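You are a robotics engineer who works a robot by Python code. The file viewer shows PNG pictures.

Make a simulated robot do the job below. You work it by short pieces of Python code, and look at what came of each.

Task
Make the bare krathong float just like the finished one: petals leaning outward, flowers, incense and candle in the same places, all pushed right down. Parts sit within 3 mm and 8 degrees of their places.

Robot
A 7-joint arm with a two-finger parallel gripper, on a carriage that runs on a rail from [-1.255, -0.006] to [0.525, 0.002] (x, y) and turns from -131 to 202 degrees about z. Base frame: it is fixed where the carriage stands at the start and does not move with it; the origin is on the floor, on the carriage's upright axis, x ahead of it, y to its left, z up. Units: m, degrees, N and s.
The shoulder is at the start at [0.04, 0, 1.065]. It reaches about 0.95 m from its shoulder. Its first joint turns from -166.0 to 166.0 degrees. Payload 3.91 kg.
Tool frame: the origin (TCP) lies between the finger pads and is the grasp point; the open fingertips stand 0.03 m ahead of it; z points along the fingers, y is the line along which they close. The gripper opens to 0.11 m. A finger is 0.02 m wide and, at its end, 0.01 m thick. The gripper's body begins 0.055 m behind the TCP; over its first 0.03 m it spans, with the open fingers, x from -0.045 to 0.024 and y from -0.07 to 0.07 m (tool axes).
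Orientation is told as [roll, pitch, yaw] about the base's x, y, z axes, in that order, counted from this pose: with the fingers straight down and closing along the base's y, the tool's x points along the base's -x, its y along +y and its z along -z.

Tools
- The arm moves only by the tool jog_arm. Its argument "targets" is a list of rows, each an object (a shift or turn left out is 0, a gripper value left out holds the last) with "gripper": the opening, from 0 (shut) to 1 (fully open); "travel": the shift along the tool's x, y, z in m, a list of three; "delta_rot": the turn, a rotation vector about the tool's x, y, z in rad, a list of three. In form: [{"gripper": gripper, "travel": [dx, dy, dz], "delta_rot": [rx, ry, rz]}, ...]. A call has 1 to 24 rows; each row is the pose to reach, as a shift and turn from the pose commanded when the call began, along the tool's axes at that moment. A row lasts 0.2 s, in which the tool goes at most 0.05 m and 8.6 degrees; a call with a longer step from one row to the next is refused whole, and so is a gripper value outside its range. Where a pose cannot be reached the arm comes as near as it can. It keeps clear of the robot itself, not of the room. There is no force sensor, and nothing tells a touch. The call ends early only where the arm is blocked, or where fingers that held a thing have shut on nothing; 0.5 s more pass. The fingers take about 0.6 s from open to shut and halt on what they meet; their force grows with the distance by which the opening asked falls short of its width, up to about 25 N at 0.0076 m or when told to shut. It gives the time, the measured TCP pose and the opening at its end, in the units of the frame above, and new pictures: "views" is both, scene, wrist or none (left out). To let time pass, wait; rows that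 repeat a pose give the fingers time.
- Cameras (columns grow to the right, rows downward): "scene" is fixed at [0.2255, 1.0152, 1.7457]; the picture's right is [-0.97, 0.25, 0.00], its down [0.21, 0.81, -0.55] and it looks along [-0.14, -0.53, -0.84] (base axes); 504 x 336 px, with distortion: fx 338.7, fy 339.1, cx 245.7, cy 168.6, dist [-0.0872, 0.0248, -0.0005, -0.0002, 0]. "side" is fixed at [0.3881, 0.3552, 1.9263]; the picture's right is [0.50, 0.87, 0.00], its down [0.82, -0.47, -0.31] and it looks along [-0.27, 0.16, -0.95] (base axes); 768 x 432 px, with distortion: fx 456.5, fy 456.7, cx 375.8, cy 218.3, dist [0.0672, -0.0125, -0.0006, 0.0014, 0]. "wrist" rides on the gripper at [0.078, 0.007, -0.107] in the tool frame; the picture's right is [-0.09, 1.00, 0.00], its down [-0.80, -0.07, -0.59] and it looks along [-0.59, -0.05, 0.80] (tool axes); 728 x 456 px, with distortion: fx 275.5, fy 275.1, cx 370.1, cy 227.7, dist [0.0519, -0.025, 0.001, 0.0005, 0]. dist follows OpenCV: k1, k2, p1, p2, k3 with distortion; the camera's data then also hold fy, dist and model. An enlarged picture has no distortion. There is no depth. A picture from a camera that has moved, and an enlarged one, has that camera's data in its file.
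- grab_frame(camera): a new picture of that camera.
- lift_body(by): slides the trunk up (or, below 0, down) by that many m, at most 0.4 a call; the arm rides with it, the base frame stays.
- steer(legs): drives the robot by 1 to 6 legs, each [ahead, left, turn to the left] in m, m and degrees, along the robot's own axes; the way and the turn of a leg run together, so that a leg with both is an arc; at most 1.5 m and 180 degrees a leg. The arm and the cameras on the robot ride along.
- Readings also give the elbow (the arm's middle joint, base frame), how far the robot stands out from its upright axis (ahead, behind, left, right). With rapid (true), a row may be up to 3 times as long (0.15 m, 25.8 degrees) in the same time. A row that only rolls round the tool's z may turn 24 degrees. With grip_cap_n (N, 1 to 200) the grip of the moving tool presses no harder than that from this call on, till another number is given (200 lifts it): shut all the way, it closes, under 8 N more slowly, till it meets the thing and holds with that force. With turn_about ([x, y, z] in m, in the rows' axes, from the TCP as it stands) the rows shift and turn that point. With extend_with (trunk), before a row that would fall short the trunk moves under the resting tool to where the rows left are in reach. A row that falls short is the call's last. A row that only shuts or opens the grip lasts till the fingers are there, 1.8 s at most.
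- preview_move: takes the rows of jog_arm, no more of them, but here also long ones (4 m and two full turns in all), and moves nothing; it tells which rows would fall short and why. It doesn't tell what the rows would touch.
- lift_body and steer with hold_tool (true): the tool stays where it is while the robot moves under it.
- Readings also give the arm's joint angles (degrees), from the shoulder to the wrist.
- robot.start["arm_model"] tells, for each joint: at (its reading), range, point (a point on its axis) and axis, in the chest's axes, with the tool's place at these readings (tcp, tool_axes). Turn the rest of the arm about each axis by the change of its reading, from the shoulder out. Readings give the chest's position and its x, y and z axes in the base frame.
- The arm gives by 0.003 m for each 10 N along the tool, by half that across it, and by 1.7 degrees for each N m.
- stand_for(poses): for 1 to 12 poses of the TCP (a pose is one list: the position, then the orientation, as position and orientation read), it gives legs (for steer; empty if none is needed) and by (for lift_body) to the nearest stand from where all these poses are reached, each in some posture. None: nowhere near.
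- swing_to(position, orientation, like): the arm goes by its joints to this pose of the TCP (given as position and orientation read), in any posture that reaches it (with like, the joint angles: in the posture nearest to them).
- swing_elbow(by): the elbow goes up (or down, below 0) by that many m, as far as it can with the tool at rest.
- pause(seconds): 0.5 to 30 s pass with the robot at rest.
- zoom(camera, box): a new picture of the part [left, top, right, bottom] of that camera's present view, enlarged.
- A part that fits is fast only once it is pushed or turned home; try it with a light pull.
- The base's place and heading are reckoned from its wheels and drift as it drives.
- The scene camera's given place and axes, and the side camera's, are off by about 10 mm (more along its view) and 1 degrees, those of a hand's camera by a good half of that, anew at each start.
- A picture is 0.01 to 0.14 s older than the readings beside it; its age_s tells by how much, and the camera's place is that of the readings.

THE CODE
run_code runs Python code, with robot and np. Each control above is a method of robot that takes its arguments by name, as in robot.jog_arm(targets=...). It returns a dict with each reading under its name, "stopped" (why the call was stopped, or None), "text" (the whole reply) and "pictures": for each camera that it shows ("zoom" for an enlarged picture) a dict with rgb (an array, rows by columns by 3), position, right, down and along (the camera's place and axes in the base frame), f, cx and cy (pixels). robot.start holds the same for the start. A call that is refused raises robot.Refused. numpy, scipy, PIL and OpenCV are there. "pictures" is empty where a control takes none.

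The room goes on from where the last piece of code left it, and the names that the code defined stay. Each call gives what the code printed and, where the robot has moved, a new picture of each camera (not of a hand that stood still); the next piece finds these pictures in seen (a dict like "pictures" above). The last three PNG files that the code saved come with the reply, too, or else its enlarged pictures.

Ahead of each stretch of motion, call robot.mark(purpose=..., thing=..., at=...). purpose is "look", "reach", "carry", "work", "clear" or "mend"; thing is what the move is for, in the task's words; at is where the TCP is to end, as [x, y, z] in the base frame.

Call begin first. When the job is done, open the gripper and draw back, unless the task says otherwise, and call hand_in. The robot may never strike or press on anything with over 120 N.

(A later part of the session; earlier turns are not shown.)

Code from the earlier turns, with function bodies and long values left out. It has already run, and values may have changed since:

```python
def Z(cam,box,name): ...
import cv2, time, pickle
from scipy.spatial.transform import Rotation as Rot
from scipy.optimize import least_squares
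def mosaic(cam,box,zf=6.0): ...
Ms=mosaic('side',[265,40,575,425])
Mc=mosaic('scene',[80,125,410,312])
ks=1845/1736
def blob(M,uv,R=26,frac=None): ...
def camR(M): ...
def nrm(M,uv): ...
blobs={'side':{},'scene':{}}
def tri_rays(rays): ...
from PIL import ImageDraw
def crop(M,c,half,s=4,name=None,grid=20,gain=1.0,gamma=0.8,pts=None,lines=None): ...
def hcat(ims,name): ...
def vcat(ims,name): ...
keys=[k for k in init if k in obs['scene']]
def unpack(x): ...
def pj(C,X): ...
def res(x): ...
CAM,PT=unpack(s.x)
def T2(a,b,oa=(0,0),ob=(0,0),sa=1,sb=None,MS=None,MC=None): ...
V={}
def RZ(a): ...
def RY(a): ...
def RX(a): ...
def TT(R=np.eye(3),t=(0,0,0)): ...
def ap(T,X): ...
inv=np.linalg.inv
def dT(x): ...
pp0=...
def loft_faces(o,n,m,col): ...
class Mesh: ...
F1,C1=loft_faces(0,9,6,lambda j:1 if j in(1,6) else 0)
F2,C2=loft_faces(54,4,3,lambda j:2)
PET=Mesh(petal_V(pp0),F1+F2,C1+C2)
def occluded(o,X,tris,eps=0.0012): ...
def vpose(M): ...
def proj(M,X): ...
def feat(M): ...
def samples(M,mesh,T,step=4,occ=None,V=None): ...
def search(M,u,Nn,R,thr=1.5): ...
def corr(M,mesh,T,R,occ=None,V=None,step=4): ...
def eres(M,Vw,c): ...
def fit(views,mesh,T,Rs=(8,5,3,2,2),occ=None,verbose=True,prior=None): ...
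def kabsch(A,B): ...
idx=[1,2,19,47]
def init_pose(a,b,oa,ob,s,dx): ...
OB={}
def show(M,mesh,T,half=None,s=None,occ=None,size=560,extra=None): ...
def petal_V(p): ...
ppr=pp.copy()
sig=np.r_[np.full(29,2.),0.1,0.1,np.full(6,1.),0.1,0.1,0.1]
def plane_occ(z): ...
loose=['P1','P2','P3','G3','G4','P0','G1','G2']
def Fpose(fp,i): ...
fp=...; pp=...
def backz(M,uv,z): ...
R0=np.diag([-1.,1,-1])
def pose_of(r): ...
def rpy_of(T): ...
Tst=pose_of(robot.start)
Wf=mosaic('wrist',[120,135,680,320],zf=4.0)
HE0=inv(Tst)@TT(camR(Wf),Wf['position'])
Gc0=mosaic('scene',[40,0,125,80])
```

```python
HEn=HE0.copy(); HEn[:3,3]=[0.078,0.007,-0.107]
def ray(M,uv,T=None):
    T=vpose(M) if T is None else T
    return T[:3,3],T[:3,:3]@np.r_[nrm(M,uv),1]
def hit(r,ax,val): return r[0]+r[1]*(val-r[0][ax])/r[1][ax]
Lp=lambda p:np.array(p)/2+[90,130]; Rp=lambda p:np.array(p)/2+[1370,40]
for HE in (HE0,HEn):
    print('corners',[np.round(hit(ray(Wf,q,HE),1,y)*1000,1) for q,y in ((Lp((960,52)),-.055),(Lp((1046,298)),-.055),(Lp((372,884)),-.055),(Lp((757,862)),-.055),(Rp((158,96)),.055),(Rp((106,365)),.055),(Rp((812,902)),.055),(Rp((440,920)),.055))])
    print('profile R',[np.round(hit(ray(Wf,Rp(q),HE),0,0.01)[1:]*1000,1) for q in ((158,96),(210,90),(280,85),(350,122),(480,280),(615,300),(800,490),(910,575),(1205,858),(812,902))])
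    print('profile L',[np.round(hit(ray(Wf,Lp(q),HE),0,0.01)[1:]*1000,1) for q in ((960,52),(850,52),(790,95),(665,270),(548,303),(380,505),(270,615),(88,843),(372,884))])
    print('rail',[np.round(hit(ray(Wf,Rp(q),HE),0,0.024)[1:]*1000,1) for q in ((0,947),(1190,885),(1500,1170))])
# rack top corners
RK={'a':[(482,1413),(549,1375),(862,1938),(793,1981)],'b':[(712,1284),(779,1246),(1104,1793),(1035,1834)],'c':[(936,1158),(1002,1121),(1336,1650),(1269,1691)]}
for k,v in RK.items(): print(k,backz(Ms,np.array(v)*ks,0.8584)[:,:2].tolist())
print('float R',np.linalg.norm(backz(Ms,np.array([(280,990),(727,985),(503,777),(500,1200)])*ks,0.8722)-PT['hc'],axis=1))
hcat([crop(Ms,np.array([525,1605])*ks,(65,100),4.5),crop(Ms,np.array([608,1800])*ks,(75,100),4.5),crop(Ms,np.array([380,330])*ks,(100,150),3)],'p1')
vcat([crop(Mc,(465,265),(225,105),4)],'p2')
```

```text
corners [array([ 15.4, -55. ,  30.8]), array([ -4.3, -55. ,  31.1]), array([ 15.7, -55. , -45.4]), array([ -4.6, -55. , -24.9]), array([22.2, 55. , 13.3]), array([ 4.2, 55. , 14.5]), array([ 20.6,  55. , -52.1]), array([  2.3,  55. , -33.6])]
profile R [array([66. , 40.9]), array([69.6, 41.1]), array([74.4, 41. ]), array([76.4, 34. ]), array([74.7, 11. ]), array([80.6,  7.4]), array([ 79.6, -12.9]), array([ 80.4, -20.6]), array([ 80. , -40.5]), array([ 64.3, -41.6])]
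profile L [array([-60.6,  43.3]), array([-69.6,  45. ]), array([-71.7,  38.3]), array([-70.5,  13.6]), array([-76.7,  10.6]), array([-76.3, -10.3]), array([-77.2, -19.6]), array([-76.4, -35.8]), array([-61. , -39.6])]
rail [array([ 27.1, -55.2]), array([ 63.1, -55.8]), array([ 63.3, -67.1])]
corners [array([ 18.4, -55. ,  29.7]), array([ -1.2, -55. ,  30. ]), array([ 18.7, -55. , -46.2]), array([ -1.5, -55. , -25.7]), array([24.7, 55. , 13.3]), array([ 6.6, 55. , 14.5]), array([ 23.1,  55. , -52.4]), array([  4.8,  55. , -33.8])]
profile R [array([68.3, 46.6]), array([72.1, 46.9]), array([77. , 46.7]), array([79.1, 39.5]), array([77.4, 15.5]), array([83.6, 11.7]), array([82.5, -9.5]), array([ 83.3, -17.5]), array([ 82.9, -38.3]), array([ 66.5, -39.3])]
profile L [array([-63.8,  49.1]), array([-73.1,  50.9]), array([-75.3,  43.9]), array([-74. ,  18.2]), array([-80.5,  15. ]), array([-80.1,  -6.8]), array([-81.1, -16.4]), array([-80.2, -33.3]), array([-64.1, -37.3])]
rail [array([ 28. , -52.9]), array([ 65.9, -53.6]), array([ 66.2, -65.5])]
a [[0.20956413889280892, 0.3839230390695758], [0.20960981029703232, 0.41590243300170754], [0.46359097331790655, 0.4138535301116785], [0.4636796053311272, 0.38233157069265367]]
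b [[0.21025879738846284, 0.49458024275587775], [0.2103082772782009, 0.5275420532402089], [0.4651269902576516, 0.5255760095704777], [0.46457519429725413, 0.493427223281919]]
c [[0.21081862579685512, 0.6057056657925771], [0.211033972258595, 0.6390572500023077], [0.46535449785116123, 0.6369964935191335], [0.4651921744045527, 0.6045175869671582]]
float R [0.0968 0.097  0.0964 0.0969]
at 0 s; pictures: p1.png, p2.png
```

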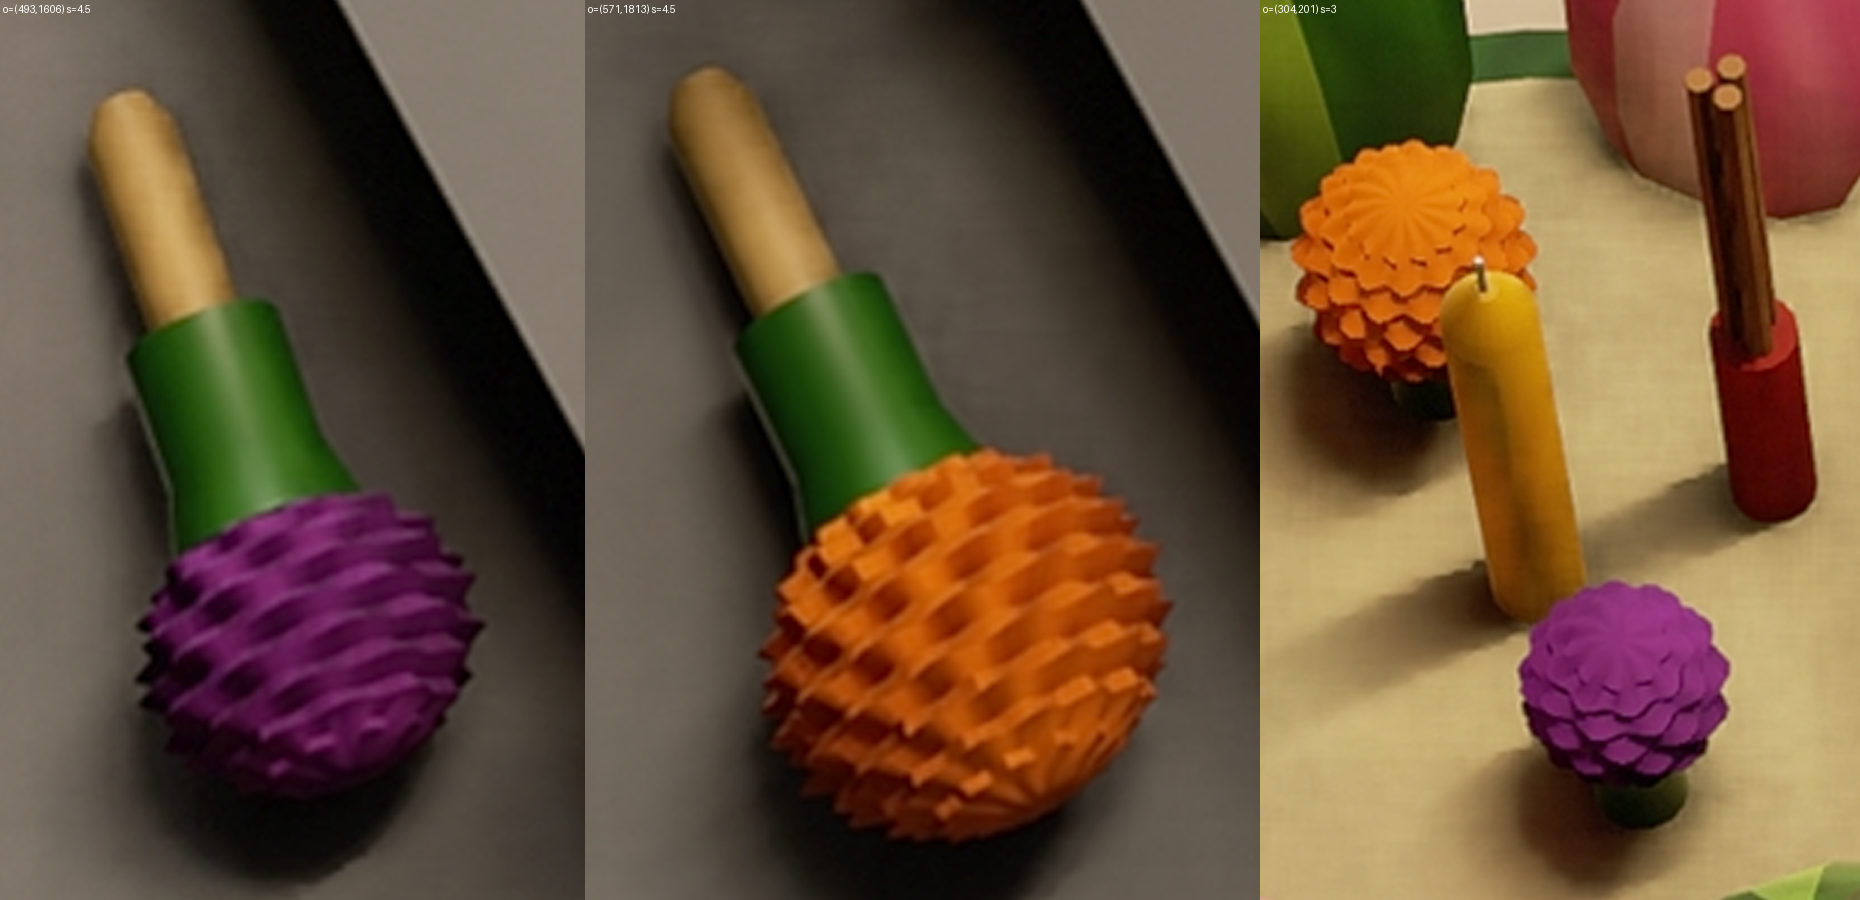

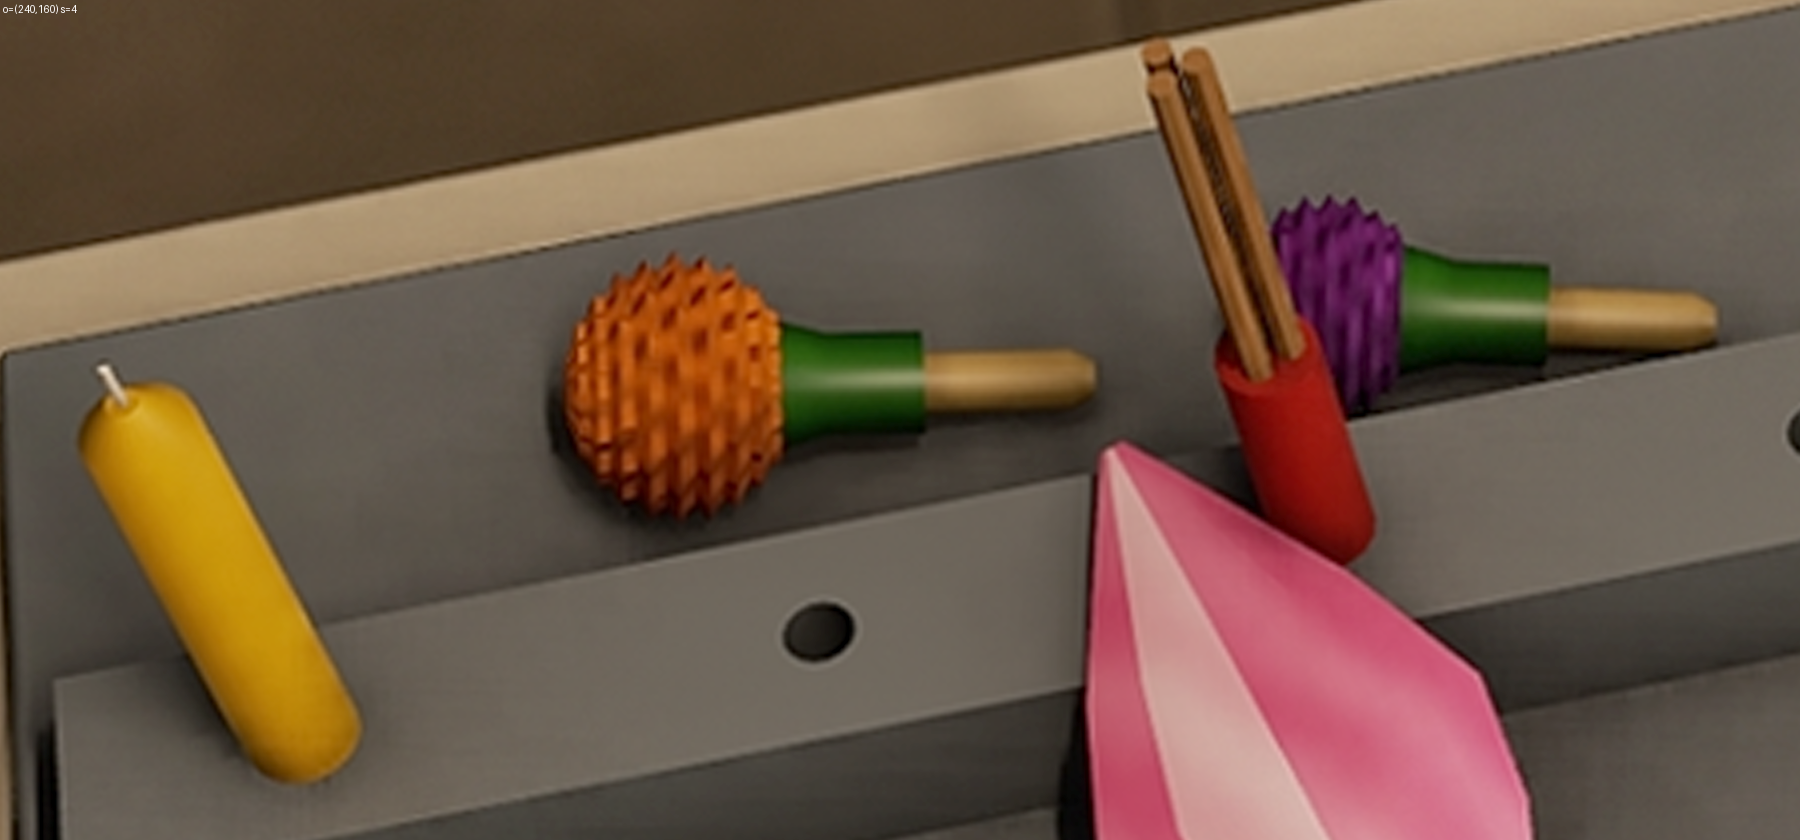

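```python
def pjT(T,M,X):
    q=(np.asarray(X)-T[:3,3])@T[:3,:3]; return q[...,:2]/q[...,2:]*M['f']+[M['cx'],M['cy']]
def linedist(T,M,A,B,q):
    a,b=pjT(T,M,np.array([A,B])); d=(b-a)/np.linalg.norm(b-a); return (q-a)@[-d[1],d[0]]
def finger_res(HE,w,yy,zt):
    r=[]
    for q,sx,sy in ((Lp((961,49)),1,-1),(Lp((1047,298)),-1,-1),(Rp((157,94)),1,1),(Rp((105,366)),-1,1)):
        r+=list(pjT(HE,Wf,[sx*w,sy*yy,zt])-q)
    for q,sx,sy in ((Lp((372,884)),1,-1),(Lp((757,862)),-1,-1),(Rp((812,902)),1,1),(Rp((440,920)),-1,1)):
        r.append(linedist(HE,Wf,[sx*w,sy*yy,0.03],[sx*w,sy*yy,-0.04],q))
    a=hit(ray(Wf,Lp((280,890)),HE),0,0.024); b=hit(ray(Wf,Rp((1170,884)),HE),0,0.024); r.append((a[2]-b[2])*8000)
    return np.array(r)
s=least_squares(lambda x:np.r_[finger_res(HE0@dT(x),0.01+x[6],0.0553,0.03),x[:3]/0.01,x[3:6]/0.008],np.zeros(7),x_scale=0.001)
HE=HE0@dT(s.x); print(s.x,np.round(s.fun,1)); print(HE)
print('profile R',[np.round(hit(ray(Wf,Rp(q),HE),0,0.0095)[1:]*1000,1) for q in ((158,96),(210,90),(280,85),(350,122),(480,280),(615,300),(800,490),(910,575),(1205,858),(812,902))])
print('rail',[np.round(hit(ray(Wf,Rp(q),HE),0,0.024)[1:]*1000,1) for q in ((0,947),(1190,885),(1500,1170))])
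AM=robot.start['arm_model']; q_at=np.array(AM['at']); QR=np.array(AM['range']); AP=np.array(AM['point']); AX=np.array(AM['axis']); AX/=np.linalg.norm(AX,axis=1)[:,None]
Ttool=TT(np.array(AM['tool_axes']).T,AM['tcp'])
def fk(q,chest):
    T=TT(t=chest); el=None
    Rs=Rot.from_rotvec(AX*np.radians(np.asarray(q)-q_at)[:,None]).as_matrix()
    for i in range(7):
        if i==3: el=ap(T,AP[3])
        T=T@TT(Rs[i],AP[i]-Rs[i]@AP[i])
    return T@Ttool,el
def perr(A,B): return np.r_[Rot.from_matrix(A[:3,:3].T@B[:3,:3]).as_rotvec(),B[:3,3]-A[:3,3]]
def ik(T,q0,chest):
    def f(q):
        e=perr(fk(q,chest)[0],T); return np.r_[e[:3]*200,e[3:]*1000,(q-q0)*0.003,q[2]*0.004]
    s=least_squares(f,np.clip(q0,QR[:,0]+.1,QR[:,1]-.1),bounds=(QR[:,0],QR[:,1])); return s.x,np.linalg.norm(s.fun[:6])
def lathe(prof,cols,n=20):
    a=np.arange(n)*2*np.pi/n; Vv=np.concatenate([np.c_[r*np.cos(a),r*np.sin(a),np.full(n,z)] for z,r in prof])/1000
    F,_=loft_faces(0,n,len(prof),lambda j:0); Cc=[c for c in cols for j in range(n)]+[cols[0],cols[-1]]
    return Mesh(Vv,F,Cc)
PEG=[(-22,2),(-18,4),(0,4)]
def flower(hc,r,hz):
    pr=PEG+[(0.01,6.5),(12,6.5),(17,8)]+[(hc+hz*np.sin(t),r*np.cos(t)) for t in np.radians([-50,-30,-10,10,30,50,70,85])]
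    return lathe(pr,[2,2,0,0,0]+[1]*8)
MESH={k:PET for k in loose}
MESH['ora']=flower(30.5,17,14.5); MESH['pur']=flower(28.5,14,12.5)
MESH['can']=lathe(PEG+[(0.01,7.5),(69,7.5),(73,2)],[2,2,0,0,0]); MESH['inc']=lathe(PEG+[(0.01,6.5),(40,6.5),(40.01,4.5),(101,4.5)],[2,2,0,0,0,1])
def axis_pose(p,z):
    z=np.array(z)/np.linalg.norm(z); y=np.cross(z,[0,0,-1.]); y/=np.linalg.norm(y); return TT(np.c_[np.cross(y,z),y,z],p)
for k,h,t in (('ora',[0.3844,0.3487,0.8483],[0.3327,0.3515,0.8355]),('pur',[0.3002,0.3547,0.8462],[0.2508,0.3635,0.8358])):
    z=np.array(h)-t; z/=np.linalg.norm(z); OB[k]=axis_pose(t+z*0.022,z)
OB['can']=TT(t=PT['a2']+(PT['a2']-PT['a0'])/2); OB['inc']=TT(t=(PT['a2']+PT['a0'])/2)
for k in ('ora','pur'): OB[k]=fit([Ms,Mc],MESH[k],OB[k],Rs=(3,2,2)); OB[k]=axis_pose(OB[k][:3,3],OB[k][:3,2]); print(OB[k])
vcat([hcat([show(M,MESH[k],OB[k],size=480) for k in ['ora','pur','can','inc']],None) for M in (Ms,Mc)],'p1')
```

```text
[-0.0122 -0.0055 -0.0098 -0.0015  0.0018  0.0099 -0.0003] [-0.1 -1.4  0.5  1.3 -1.5 -0.7  0.7  1.4  0.6 -1.  -0.8  1.7 -0.1 -1.2 -0.5 -1.  -0.2  0.2  1.2]
[[-0.0858 -0.7955 -0.5998  0.068 ]
 [ 0.9963 -0.0625 -0.0596  0.0051]
 [ 0.0099 -0.6027  0.7979 -0.0996]
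 [ 0.      0.      0.      1.    ]]
profile R [array([55.5, 29.9]), array([58.8, 30.2]), array([62.9, 30.1]), array([64.9, 24.2]), array([63.8,  4.3]), array([69.2,  1.3]), array([ 68.7, -16.4]), array([ 69.6, -23.1]), array([ 69.6, -40.7]), array([ 55.5, -41.8])]
rail [array([ 21.7, -56.2]), array([ 52.6, -56.2]), array([ 53. , -65.8])]
  fit [('side', 107, 0.46), ('scene', 73, 0.41)]
[[ 0.2263  0.053   0.9726  0.355 ]
 [-0.012   0.9986 -0.0516  0.3499]
 [-0.974   0.      0.2267  0.8409]
 [ 0.      0.      0.      1.    ]]
  fit [('side', 83, 0.52), ('scene', 59, 0.3)]
[[ 0.1994  0.1561  0.9674  0.2726]
 [-0.0315  0.9877 -0.1529  0.3594]
 [-0.9794  0.      0.2018  0.8403]
 [ 0.      0.      0.      1.    ]]
at 0 s; pictures: p1.png
```

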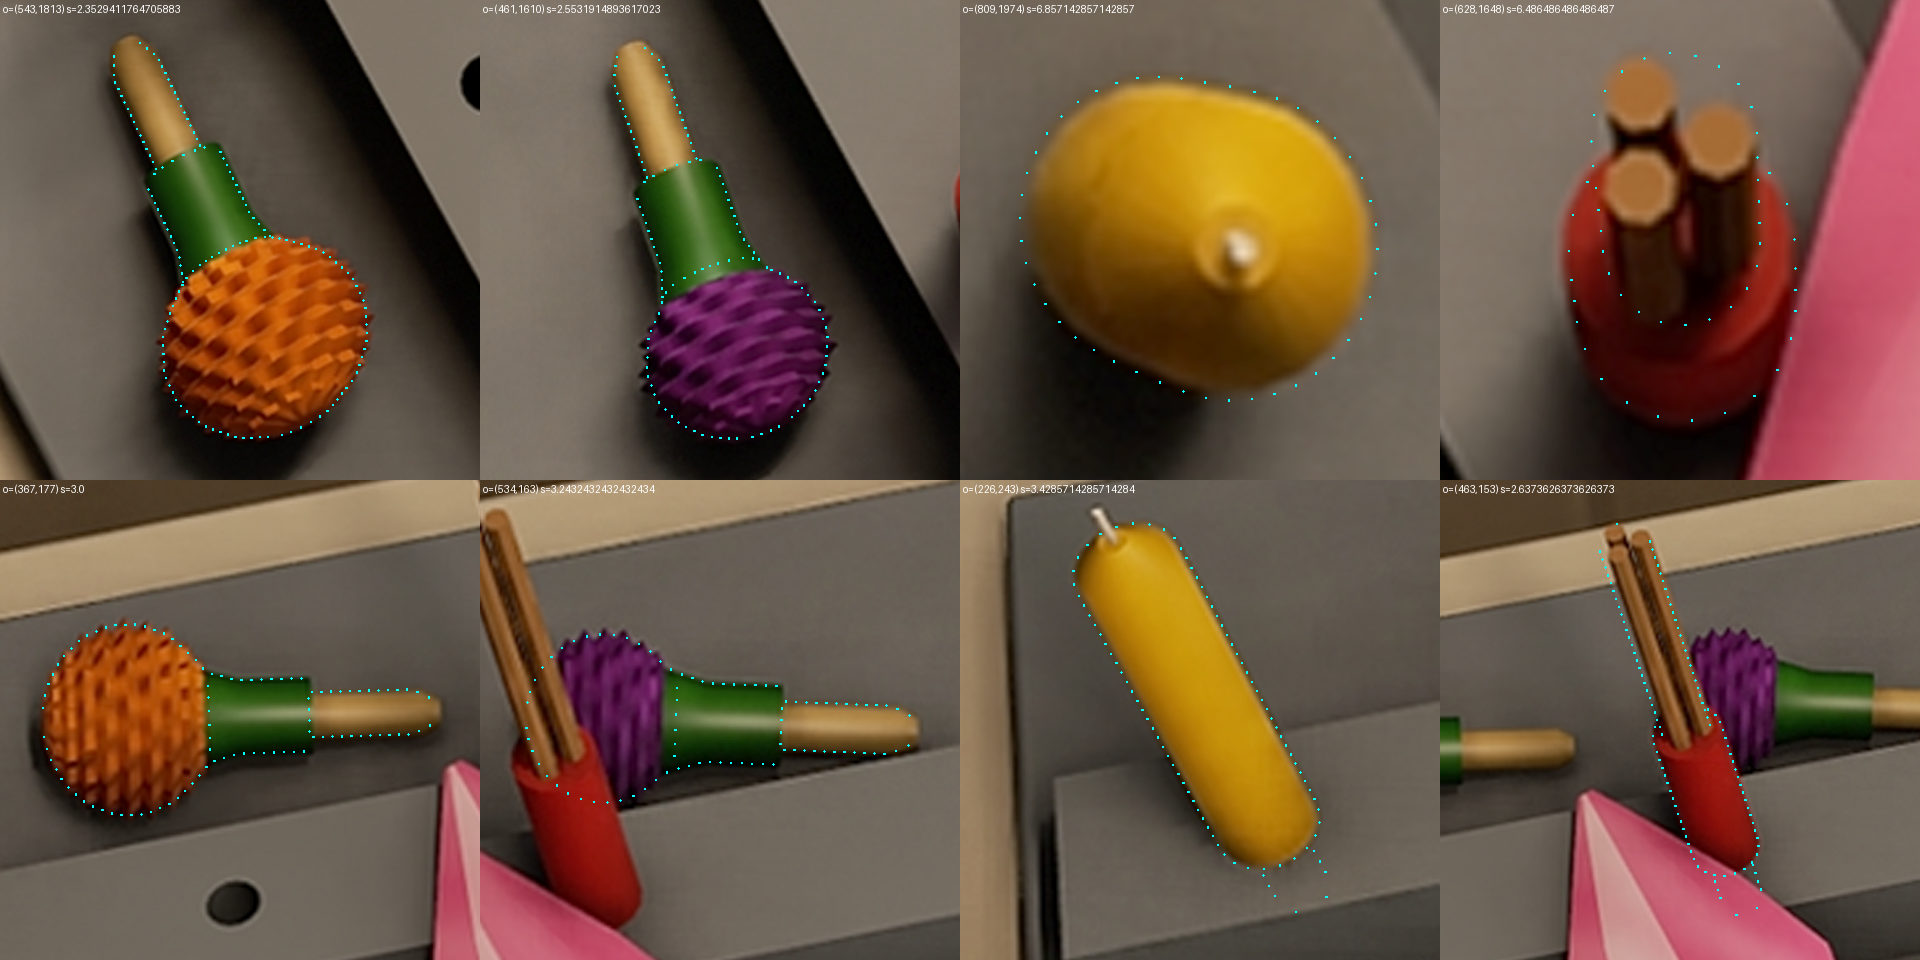

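```python
PEG=[(-23.3,2),(-19.3,4),(0,4)]
MESH['ora']=flower(30.5,17,14.5); MESH['pur']=flower(28.5,14,12.5)
MESH['can']=lathe(PEG+[(0.01,7.05),(69,7.05),(73,2)],[2,2,0,0,0]); MESH['inc']=lathe(PEG+[(0.01,6.5),(40,6.5),(40.01,4.5),(101,4.5)],[2,2,0,0,0,1])
def cloud(mesh,d=0.0015):
    P=[]
    for a,b,c in mesh.V[mesh.tri]:
        n=int(max(np.linalg.norm(b-a),np.linalg.norm(c-a),np.linalg.norm(c-b))/d)+1
        i,j=np.meshgrid(np.arange(n+1),np.arange(n+1)); m=i+j<=n
        P.append(a+np.outer(i[m]/n,b-a)+np.outer(j[m]/n,c-a))
    P=np.concatenate(P); _,u=np.unique(np.round(P/0.001),axis=0,return_index=True); return np.r_[P[u],mesh.V]
CL={k:cloud(MESH[k]) for k in ('P1','ora','pur','can','inc')}
for k in loose: CL[k]=CL['P1']
def boxcloud(lo,hi,d=0.003):
    g=[np.linspace(a,b,int((b-a)/d)+2) for a,b in zip(lo,hi)]; P=np.stack(np.meshgrid(*g,indexing='ij'),-1)
    m=np.zeros(P.shape[:3],bool); m[[0,-1]]=1; m[:,[0,-1]]=1; m[:,:,-1]=1; return P[m]
Ttray=TT(RZ(-0.37),PT['hc']*[1,1,0])
ENV={}
for k,y in (('ra',-0.0808),('rb',0.0304),('rc',0.1416)): ENV[k]=ap(Ttray,boxcloud([0.157,y-0.0165,0.832],[0.4116,y+0.0165,0.8584]))
aa=np.linspace(0,2*np.pi,200)
ENV['float']=np.concatenate([np.c_[r*np.cos(aa),r*np.sin(aa),np.full(200,z)] for r,z in [(r,0) for r in np.arange(0,0.097,0.003)]+[(0.097,-z) for z in np.arange(0,0.04,0.003)]])+PT['hc']
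ENV['stops']=np.concatenate([ap(Ttray@TT(RZ(45+90*i)),boxcloud([0.102,-0.021,0.832],[0.114,0.021,0.845])) for i in range(4)])
ENV['tray']=ap(Ttray,boxcloud([-0.141,-0.171,0.82],[0.424,0.232,0.832],0.003))
ENV['fin']=np.concatenate([ap(OB['F%d'%i],CL['P1'][::5]) for i in range(8)])
def gboxes(g):
    B={}
    for sg,n in ((1,'+'),(-1,'-')):
        for nm,x,y0,y1,z0,z1 in (('tip',10,0,10,2,30),('shank',10,0,14.6,-45,3),('car',14,-3,16,-66,-43)):
            ys=sorted([sg*(g*500+y0),sg*(g*500+y1)]); B[nm+n]=([-x,ys[0],z0],[x,ys[1],z1])
    B['body']=([-25,-58,-105],[25,58,-55]); B['bump']=([-45,-28,-105],[-24,28,-57]); B['flange']=([-38,-38,-135],[38,38,-105]); B['wrist']=([-45,-45,-255],[45,45,-135])
    B['cam']=([58,-15,-132],[92,25,-92]); B['camarm']=([35,-10,-125],[70,15,-105])
    return {k:(np.array(a)/1000,np.array(b)/1000) for k,(a,b) in B.items()}
def clear(T,g,ob=None,skip=(),n=3,held=None):
    ob=OB if ob is None else ob; Ti=inv(T); out=[]
    items=dict(ENV); items.update({k:ap(ob[k],CL[k]) for k in MESH})
    B=gboxes(g)
    for k,P in items.items():
        if k in skip: continue
        Q=ap(Ti,P); Q=Q[(np.abs(Q[:,0])<0.13)&(np.abs(Q[:,1])<0.11)&(Q[:,2]<0.07)]
        if len(Q)==0: continue
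        best=(9,'')
        for nm,(a,b) in B.items():
            d=np.maximum(a-Q,Q-b); sd=(np.linalg.norm(np.maximum(d,0),axis=1)+np.minimum(d.max(1),0)).min(); best=min(best,(sd,nm))
        out.append((round(float(best[0])*1000,1),k,best[1]))
    zmin=min((ap(T,np.array([[x,y,z] for x in(a[0],b[0]) for y in(a[1],b[1]) for z in(a[2],b[2])]))[:,2].min(),nm) for nm,(a,b) in B.items())
    out.append((round(float(zmin[0]-0.82)*1000,1),'table',zmin[1]))
    return sorted(out)[:n]
def frame(z,x,p):
    z=np.array(z,float);x=np.array(x,float); z/=np.linalg.norm(z); x=x-x@z*z; x/=np.linalg.norm(x); return TT(np.c_[x,np.cross(z,x),z],p)
def Gedge(e,s=1,depth=0.007,g=(0.0071,0,0.0286),side=0.0):
    e=np.radians(e); h=np.array([-np.cos(e),0,np.sin(e)]); u=np.array([np.sin(e),0,np.cos(e)]); return frame(-h,s*u,np.array(g)+h*(0.03-depth)+side*u)
def Gthick(s=1):
    l=np.radians(25); h=np.array([np.sin(l),0,np.cos(l)]); n=np.array([np.cos(l),0,-np.sin(l)]); return frame(-h,[0,s,0],h*(0.0135+0.03)-0.0044*n)
def SLOT(i): return TT(RZ(-0.37+45*i),PT['s%d'%i])
chest=np.array([0.30,0,1.0652])
def wd(T,ch=None): return round(float(np.linalg.norm(ap(T,[0,0,-0.205])-(chest if ch is None else ch)-[0.04,0,0])),3)
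for k in ('P0','G1','G2'):
    for s_ in (1,-1): T=OB[k]@Gthick(s_); print(k,s_,wd(T),clear(T,0.035,skip=[k]))
for k in ('P2','G4'):
    for e in (30,40,50,60,70):
        for s_ in (1,-1): T=OB[k]@Gedge(e,s_); print(k,e,s_,wd(T),clear(T,0.064,skip=[k],n=4))
ob=dict(OB)
for k,i in zip(['G1','P0','G2','P2','G3','P3','G4'],[0,1,2,3,4,5,6]): ob[k]=SLOT(i)
for e in (20,30,40,50,60,70,80,90):
    T=SLOT(7)@Gedge(e); print(e,clear(T,0.0526,ob,skip=['P1'],n=4))
print(clear(SLOT(7)@Gthick(),0.025,ob,skip=['P1']))
```

```text
P0 1 0.621 [(5.7, 'rb', 'tip+'), (27.5, 'tray', 'tip+'), (30.5, 'G4', 'tip+')]
P0 -1 0.621 [(5.7, 'rb', 'tip-'), (27.5, 'tray', 'tip-'), (30.5, 'G4', 'tip-')]
G1 1 0.732 [(5.5, 'rc', 'tip+'), (26.1, 'G2', 'bump'), (27.1, 'tray', 'tip+')]
G1 -1 0.732 [(5.5, 'rc', 'tip-'), (27.1, 'tray', 'tip-'), (32.6, 'G2', 'tip+')]
G2 1 0.731 [(5.6, 'rc', 'tip+'), (27.3, 'tray', 'tip+'), (32.8, 'G1', 'tip-')]
G2 -1 0.731 [(5.6, 'rc', 'tip-'), (26.2, 'G1', 'bump'), (27.3, 'tray', 'tip-')]
P2 30 1 0.476 [(-1.9, 'ra', 'tip+'), (16.0, 'inc', 'body'), (17.5, 'tray', 'tip-'), (29.5, 'table', 'tip-')]
P2 30 -1 0.476 [(-3.0, 'inc', 'bump'), (-1.9, 'ra', 'tip-'), (17.5, 'tray', 'tip+'), (29.5, 'table', 'tip+')]
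P2 40 1 0.438 [(-1.2, 'ra', 'tip+'), (1.8, 'inc', 'body'), (19.0, 'tray', 'tip-'), (30.9, 'table', 'tip-')]
P2 40 -1 0.438 [(-8.6, 'inc', 'bump'), (-1.2, 'ra', 'tip-'), (19.0, 'tray', 'tip+'), (30.9, 'table', 'tip+')]
P2 50 1 0.399 [(-15.7, 'inc', 'body'), (-0.8, 'ra', 'tip+'), (17.4, 'tray', 'tip-'), (29.3, 'table', 'tip-')]
P2 50 -1 0.399 [(-15.7, 'inc', 'body'), (-0.8, 'ra', 'tip-'), (17.4, 'tray', 'tip+'), (29.3, 'table', 'tip+')]
P2 60 1 0.362 [(-24.8, 'inc', 'body'), (-0.7, 'ra', 'tip+'), (16.0, 'tray', 'tip-'), (28.0, 'table', 'tip-')]
P2 60 -1 0.362 [(-24.8, 'inc', 'body'), (-0.7, 'ra', 'tip-'), (16.0, 'tray', 'tip+'), (28.0, 'table', 'tip+')]
P2 70 1 0.328 [(-13.5, 'inc', 'body'), (-0.7, 'ra', 'tip+'), (14.9, 'tray', 'tip-'), (26.9, 'table', 'tip-')]
P2 70 -1 0.328 [(-13.5, 'inc', 'body'), (-0.7, 'ra', 'tip-'), (14.9, 'tray', 'tip+'), (26.9, 'table', 'tip+')]
G4 30 1 0.664 [(-1.7, 'tray', 'tip+'), (4.9, 'rb', 'tip-'), (7.1, 'rc', 'shank+'), (8.3, 'table', 'tip+')]
G4 30 -1 0.664 [(-1.7, 'tray', 'tip-'), (4.9, 'rb', 'tip+'), (7.1, 'rc', 'shank-'), (8.3, 'table', 'tip-')]
G4 40 1 0.64 [(-1.5, 'tray', 'tip+'), (3.9, 'rb', 'tip-'), (9.6, 'table', 'tip+'), (10.0, 'rc', 'shank+')]
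G4 40 -1 0.64 [(-1.5, 'tray', 'tip-'), (3.9, 'rb', 'tip+'), (9.6, 'table', 'tip-'), (10.0, 'rc', 'shank-')]
G4 50 1 0.615 [(-1.1, 'tray', 'tip+'), (2.4, 'rb', 'tip-'), (10.1, 'table', 'tip+'), (12.8, 'rc', 'shank+')]
G4 50 -1 0.615 [(-1.1, 'tray', 'tip-'), (2.4, 'rb', 'tip+'), (10.1, 'table', 'tip-'), (12.8, 'rc', 'shank-')]
G4 60 1 0.589 [(-1.6, 'tray', 'tip+'), (2.5, 'rb', 'tip-'), (8.7, 'table', 'tip+'), (15.5, 'P0', 'cam')]
G4 60 -1 0.589 [(-2.1, 'P0', 'bump'), (-1.6, 'tray', 'tip-'), (2.5, 'rb', 'tip+'), (8.7, 'table', 'tip-')]
G4 70 1 0.564 [(-1.6, 'tray', 'tip+'), (-0.8, 'P0', 'body'), (3.4, 'rb', 'tip-'), (7.5, 'table', 'tip+')]
G4 70 -1 0.564 [(-10.5, 'P0', 'bump'), (-1.6, 'tray', 'tip-'), (3.4, 'rb', 'tip+'), (7.5, 'table', 'tip-')]
20 [(-20.7, 'P2', 'wrist'), (2.7, 'G1', 'tip-'), (2.8, 'G4', 'tip+'), (4.0, 'G2', 'wrist')]
30 [(2.8, 'G4', 'tip+'), (2.9, 'G1', 'tip-'), (13.2, 'P2', 'wrist'), (16.4, 'float', 'tip+')]
40 [(2.9, 'G1', 'tip-'), (2.9, 'G4', 'tip+'), (16.4, 'float', 'tip+'), (31.7, 'P0', 'body')]
50 [(2.9, 'G1', 'tip-'), (2.9, 'G4', 'tip+'), (16.8, 'float', 'tip-'), (39.2, 'P0', 'body')]
60 [(2.8, 'G4', 'tip+'), (2.9, 'G1', 'tip-'), (17.5, 'float', 'tip-'), (48.2, 'P0', 'body')]
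70 [(2.7, 'G1', 'tip-'), (2.7, 'G4', 'tip+'), (18.6, 'float', 'tip-'), (58.2, 'P3', 'body')]
80 [(2.6, 'G4', 'tip+'), (2.7, 'G1', 'tip-'), (20.0, 'float', 'tip+'), (62.9, 'P0', 'shank-')]
90 [(2.8, 'G4', 'tip+'), (2.9, 'G1', 'tip-'), (21.6, 'float', 'tip+'), (64.6, 'P3', 'tip+')]
[(4.7, 'float', 'tip+'), (29.5, 'G1', 'tip-'), (29.5, 'G4', 'tip-')]
at 0 s; pictures: none, as the robot has not moved
```

```python
def interp(A,B,t):
    e=perr(A,B); return TT(A[:3,:3]@Rot.from_rotvec(e[:3]*t).as_matrix(),A[:3,3]+e[3:]*t)
def plan(T0,wps,v=0.04,w=7.0,blend=0.04,ease=True):
    K=[T0]+list(wps); P=[T0]
    def L(A,B): return max(np.linalg.norm(B[:3,3]-A[:3,3]),1e-6)
    for i in range(1,len(K)):
        if i<len(K)-1 and blend>0:
            a=interp(K[i],K[i-1],min(0.45,blend/L(K[i],K[i-1]))); b=interp(K[i],K[i+1],min(0.45,blend/L(K[i],K[i+1])))
            s0=P[-1]; P+=[interp(s0,a,t) for t in np.linspace(0,1,6)[1:]]
            P+=[interp(interp(a,K[i],t),interp(K[i],b,t),t) for t in np.linspace(0,1,13)[1:]]
        else:
            s0=P[-1]; P+=[interp(s0,K[i],t) for t in np.linspace(0,1,6)[1:]]
    c=np.r_[0,np.cumsum([max(np.linalg.norm(e[3:])/v,np.degrees(np.linalg.norm(e[:3]))/w,1e-9) for e in (perr(a,b) for a,b in zip(P,P[1:]))])]
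    if ease and c[-1]>2:
        n=int(np.ceil(c[-1]+1.2)); sp=np.ones(n); sp[0]=0.5; sp[-1]=0.4; sp[-2]=0.9
    else: sp=np.ones(max(1,int(np.ceil(c[-1]))))
    out=[]
    for s_ in np.cumsum(sp)/sp.sum()*c[-1]:
        j=min(np.searchsorted(c,s_),len(c)-1); out.append(interp(P[j-1],P[j],min(1,(s_-c[j-1])/(c[j]-c[j-1]))))
    return out
ST=dict(Tw=Tst.copy(),Tc=Tst.copy(),g=0.11,r=robot.start)
def rows_of(path,gs=None,T0=None):
    Ti=inv(ST['Tw'] if T0 is None else T0); rows=[]
    for i,T in enumerate(path):
        D=Ti@T; r=dict(travel=[float(x) for x in D[:3,3]],delta_rot=[float(x) for x in Rot.from_matrix(D[:3,:3]).as_rotvec()])
        if gs is not None and gs[i] is not None: r['gripper']=float(np.clip(gs[i]/0.11,0,1))
        rows.append(r)
    return rows
def status(r): print('t',r['clock'],'pos',r['position'],r['orientation'],'gap',r['finger_gap'],'q',r['joint angles'],'chest',r['chest position'],'STOP' if r['stopped'] else '',r['stopped'] or '')
def run(path,g=None,gs=None,**kw):
    if gs is None and g is not None: gs=[g]*len(path)
    for i in range(0,len(path),24):
        p=path[i:i+24]; r=robot.jog_arm(targets=rows_of(p,None if gs is None else gs[i:i+24]),**kw)
        if r['stopped']:
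            ST['Tw']=ST['Tw']@inv(pose_of(ST['r']))@pose_of(r); ST['Tc']=pose_of(r); ST['r']=r; print(r['text']); raise RuntimeError('stopped')
        ST['Tc']=ST['Tc']@inv(ST['Tw'])@p[-1]; ST['Tw']=p[-1].copy(); ST['r']=r
    if gs is not None and any(x is not None for x in gs): ST['g']=[x for x in gs if x is not None][-1]
    status(r); e=perr(ST['Tc'],pose_of(r)); print('   read-cmd deg',np.degrees(e[:3]).round(2),'mm',(e[3:]*1000).round(2)); return r
def mark(p,thing,T): 
    X=(pose_of(ST['r'])@inv(ST['Tw'])@T)[:3,3]; robot.mark(purpose=p,thing=thing,at=[round(float(x),4) for x in X])
def pv(path,T0=None):
    k=int(np.ceil(len(path)/24)); p=path[::-1][::k][::-1]
    print(robot.preview_move(targets=rows_of(p,None,T0))['text'])
def pclear(path,g,**kw): 
    o=[(clear(T,g,n=1,**kw)[0],i) for i,T in enumerate(path)]; print('path',len(path),sorted(o)[:3])
def ikpath(path,q=None,ch=None):
    q=np.array(ST['r']['joint angles']) if q is None else q; ch=np.array(ST['r']['chest position']) if ch is None else ch; em=0
    for T in path: q,e=ik(T,q,ch); em=max(em,e)
    print('ik',q.round(0),'err',round(em,1)); return q
for e,d,sd in ((36,0.006,-0.003),(36,0.006,-0.004),(34,0.005,-0.003),(36,0.005,-0.004)):
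    print(e,d,sd,clear(OB['P2']@Gedge(e,1,d,side=sd),0.055,skip=['P2']))
G=Gedge(36,1,0.006,side=-0.004); Tg=OB['P2']@G; Th=Tg@TT(t=[0,0,-0.125])
path=plan(ST['Tw'],[Th],v=0.045,w=8); pclear(path,0.066); pv(path); q=ikpath(path)
q=ikpath(plan(Th,[SLOT(7)@TT(t=[0,0,0.03])@G]),q)
```

```text
36 0.006 -0.003 [(1.8, 'ra', 'tip+'), (10.6, 'inc', 'body'), (19.5, 'tray', 'tip-')]
36 0.006 -0.004 [(2.7, 'ra', 'tip+'), (11.6, 'inc', 'body'), (19.5, 'tray', 'tip-')]
34 0.005 -0.003 [(1.7, 'ra', 'tip+'), (13.5, 'inc', 'body'), (20.0, 'tray', 'tip-')]
36 0.005 -0.004 [(2.7, 'ra', 'tip+'), (11.7, 'inc', 'body'), (20.5, 'tray', 'tip-')]
path 15 [((29.5, 'inc', 'tip+'), 12), ((31.7, 'inc', 'tip+'), 13), ((34.4, 'inc', 'tip+'), 11)]
every row is in reach
ik [-58.  30.   2.  93.  -2.  62. -47.] err 0.0
ik [-96.  45.   0.  94. -30.  89. -24.] err 0.0
at 0 s; pictures: scene, wrist, side
```

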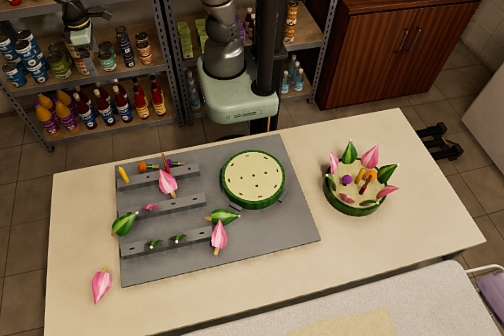

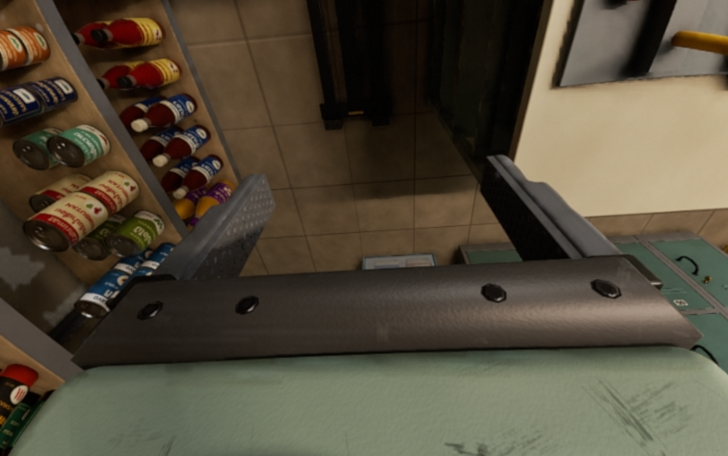

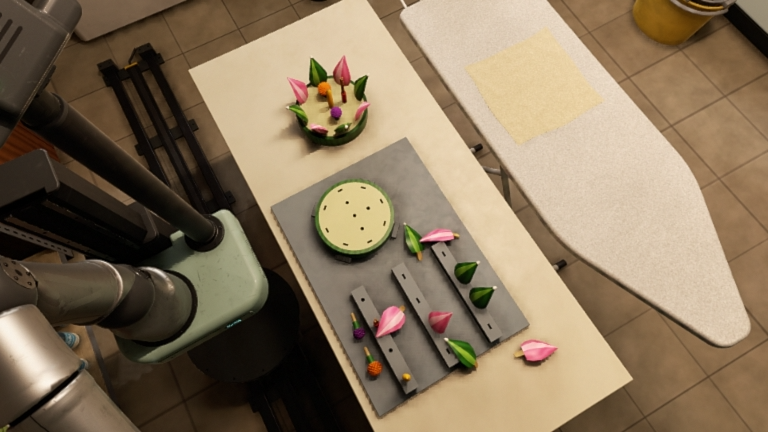

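```python
print('mast foot',T2([0,0],[0,0])[1][:0], [ (p['rgb'].shape) for p in seen.values()])
Ti=SLOT(7)@TT(t=[0,0,0.03])@G
pv([Th,Th@TT(t=[0,0,-0.03]),Ti])
def vert(x,y,z,az): return frame([0,0,-1],[np.cos(np.radians(az)),np.sin(np.radians(az)),0],[x,y,z])
pv([vert(0.04+0.55*np.cos(a),0.55*np.sin(a),0.95,np.degrees(a)+180) for a in np.radians(np.arange(20,160,10))])
def pl(T): return [float(x) for x in np.r_[T[:3,3],rpy_of(T)]]
print(robot.stand_for(poses=[pl(Tg),pl(Ti)])['text'])
print(robot.stand_for(poses=[pl(Tg),pl(Ti),pl(OB['G1']@Gthick(1)),pl(OB['G2']@Gthick(1)),pl(vert(0.537,0.688,0.86,200)),pl(SLOT(4)@Gthick(1))])['text'])
```

```text
mast foot [] [(336, 504, 3), (456, 728, 3), (432, 768, 3)]
every row is in reach
would fall short: row 14 (row 14: the arm would meet the robot's body; short by 0.06 m and 6.0 degrees; no clear posture reaches the last pose from here; it does with the tool turned by [-4.0, 14.0, 0.0] degrees about the base axes; with extend_with the robot looks for a place from which the rows are in reach)
legs: []
by: 0.0
legs: [[0.2957, 0.0013, 0.0], [0.0, 0.0, 60.0]]
by: 0.0
at 0 s; pictures: scene, wrist, side
```

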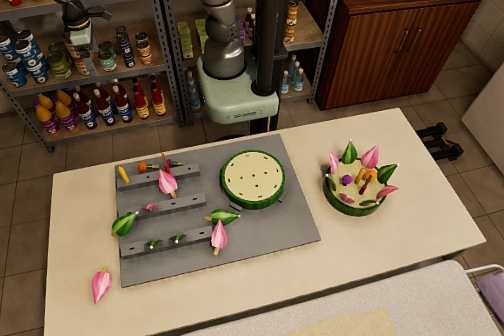

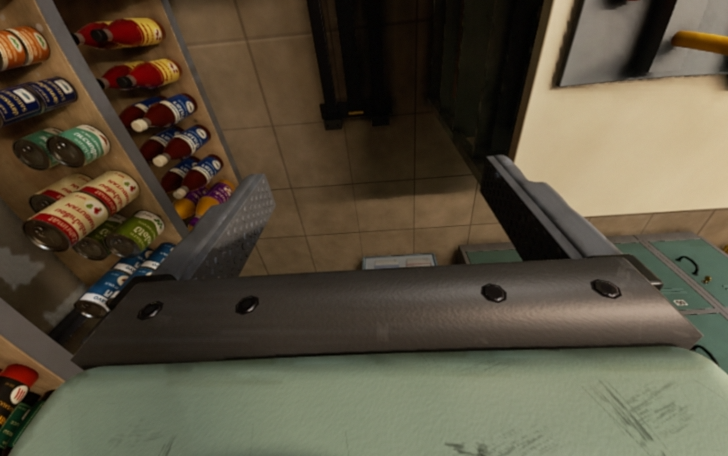

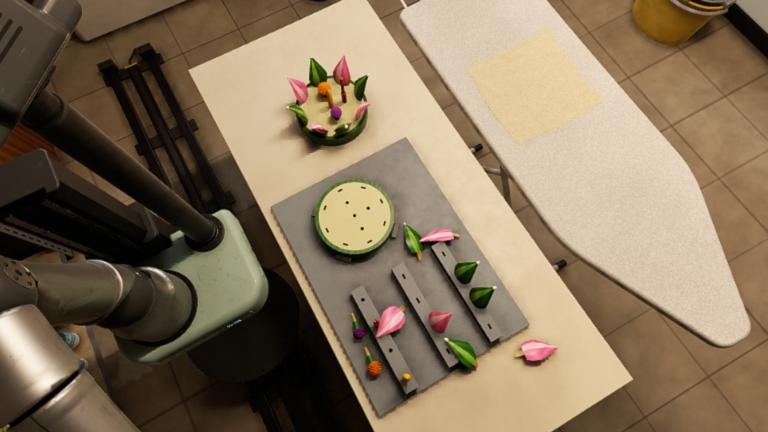

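```python
Th=Tg@TT(t=[0,0,-0.135]); path=plan(ST['Tw'],[Th],v=0.045,w=8)
mark('reach','pink petal',Tg); r=run(path,g=0.066)
W1=mosaic('wrist',[0,0,728,300],zf=3.0); print(W1['rgb'].shape)
W1['T']=ST['Tw']@HE
crop(W1,(W1['rgb'].shape[1]/2,W1['rgb'].shape[0]/2),(W1['rgb'].shape[1]/2,W1['rgb'].shape[0]/2),0.85,'p1',pts=proj(W1,np.array([PT[k] for k in keys])))
print(inv(pose_of(r))@TT(camR(W1),W1['position']))
```

```text
t 3.4 pos [0.3172, 0.4515, 1.0198] [2.9, 3.7, 106.6] gap 0.0661 q [-46.1, 30.2, 17.3, 92.0, -10.0, 64.0, -40.2] chest [0.0003, 0.0006, 1.0652]  
   read-cmd deg [-0.02  0.19  0.24] mm [0.71 0.71 1.4 ]
(939, 2283, 3)
[[-0.087  -0.8002 -0.5933  0.0782]
 [ 0.9962 -0.0719 -0.0492  0.0056]
 [-0.0033 -0.5954  0.8034 -0.1055]
 [ 0.      0.      0.      1.    ]]
at 3 s; pictures: scene, wrist, side, p1.png
```

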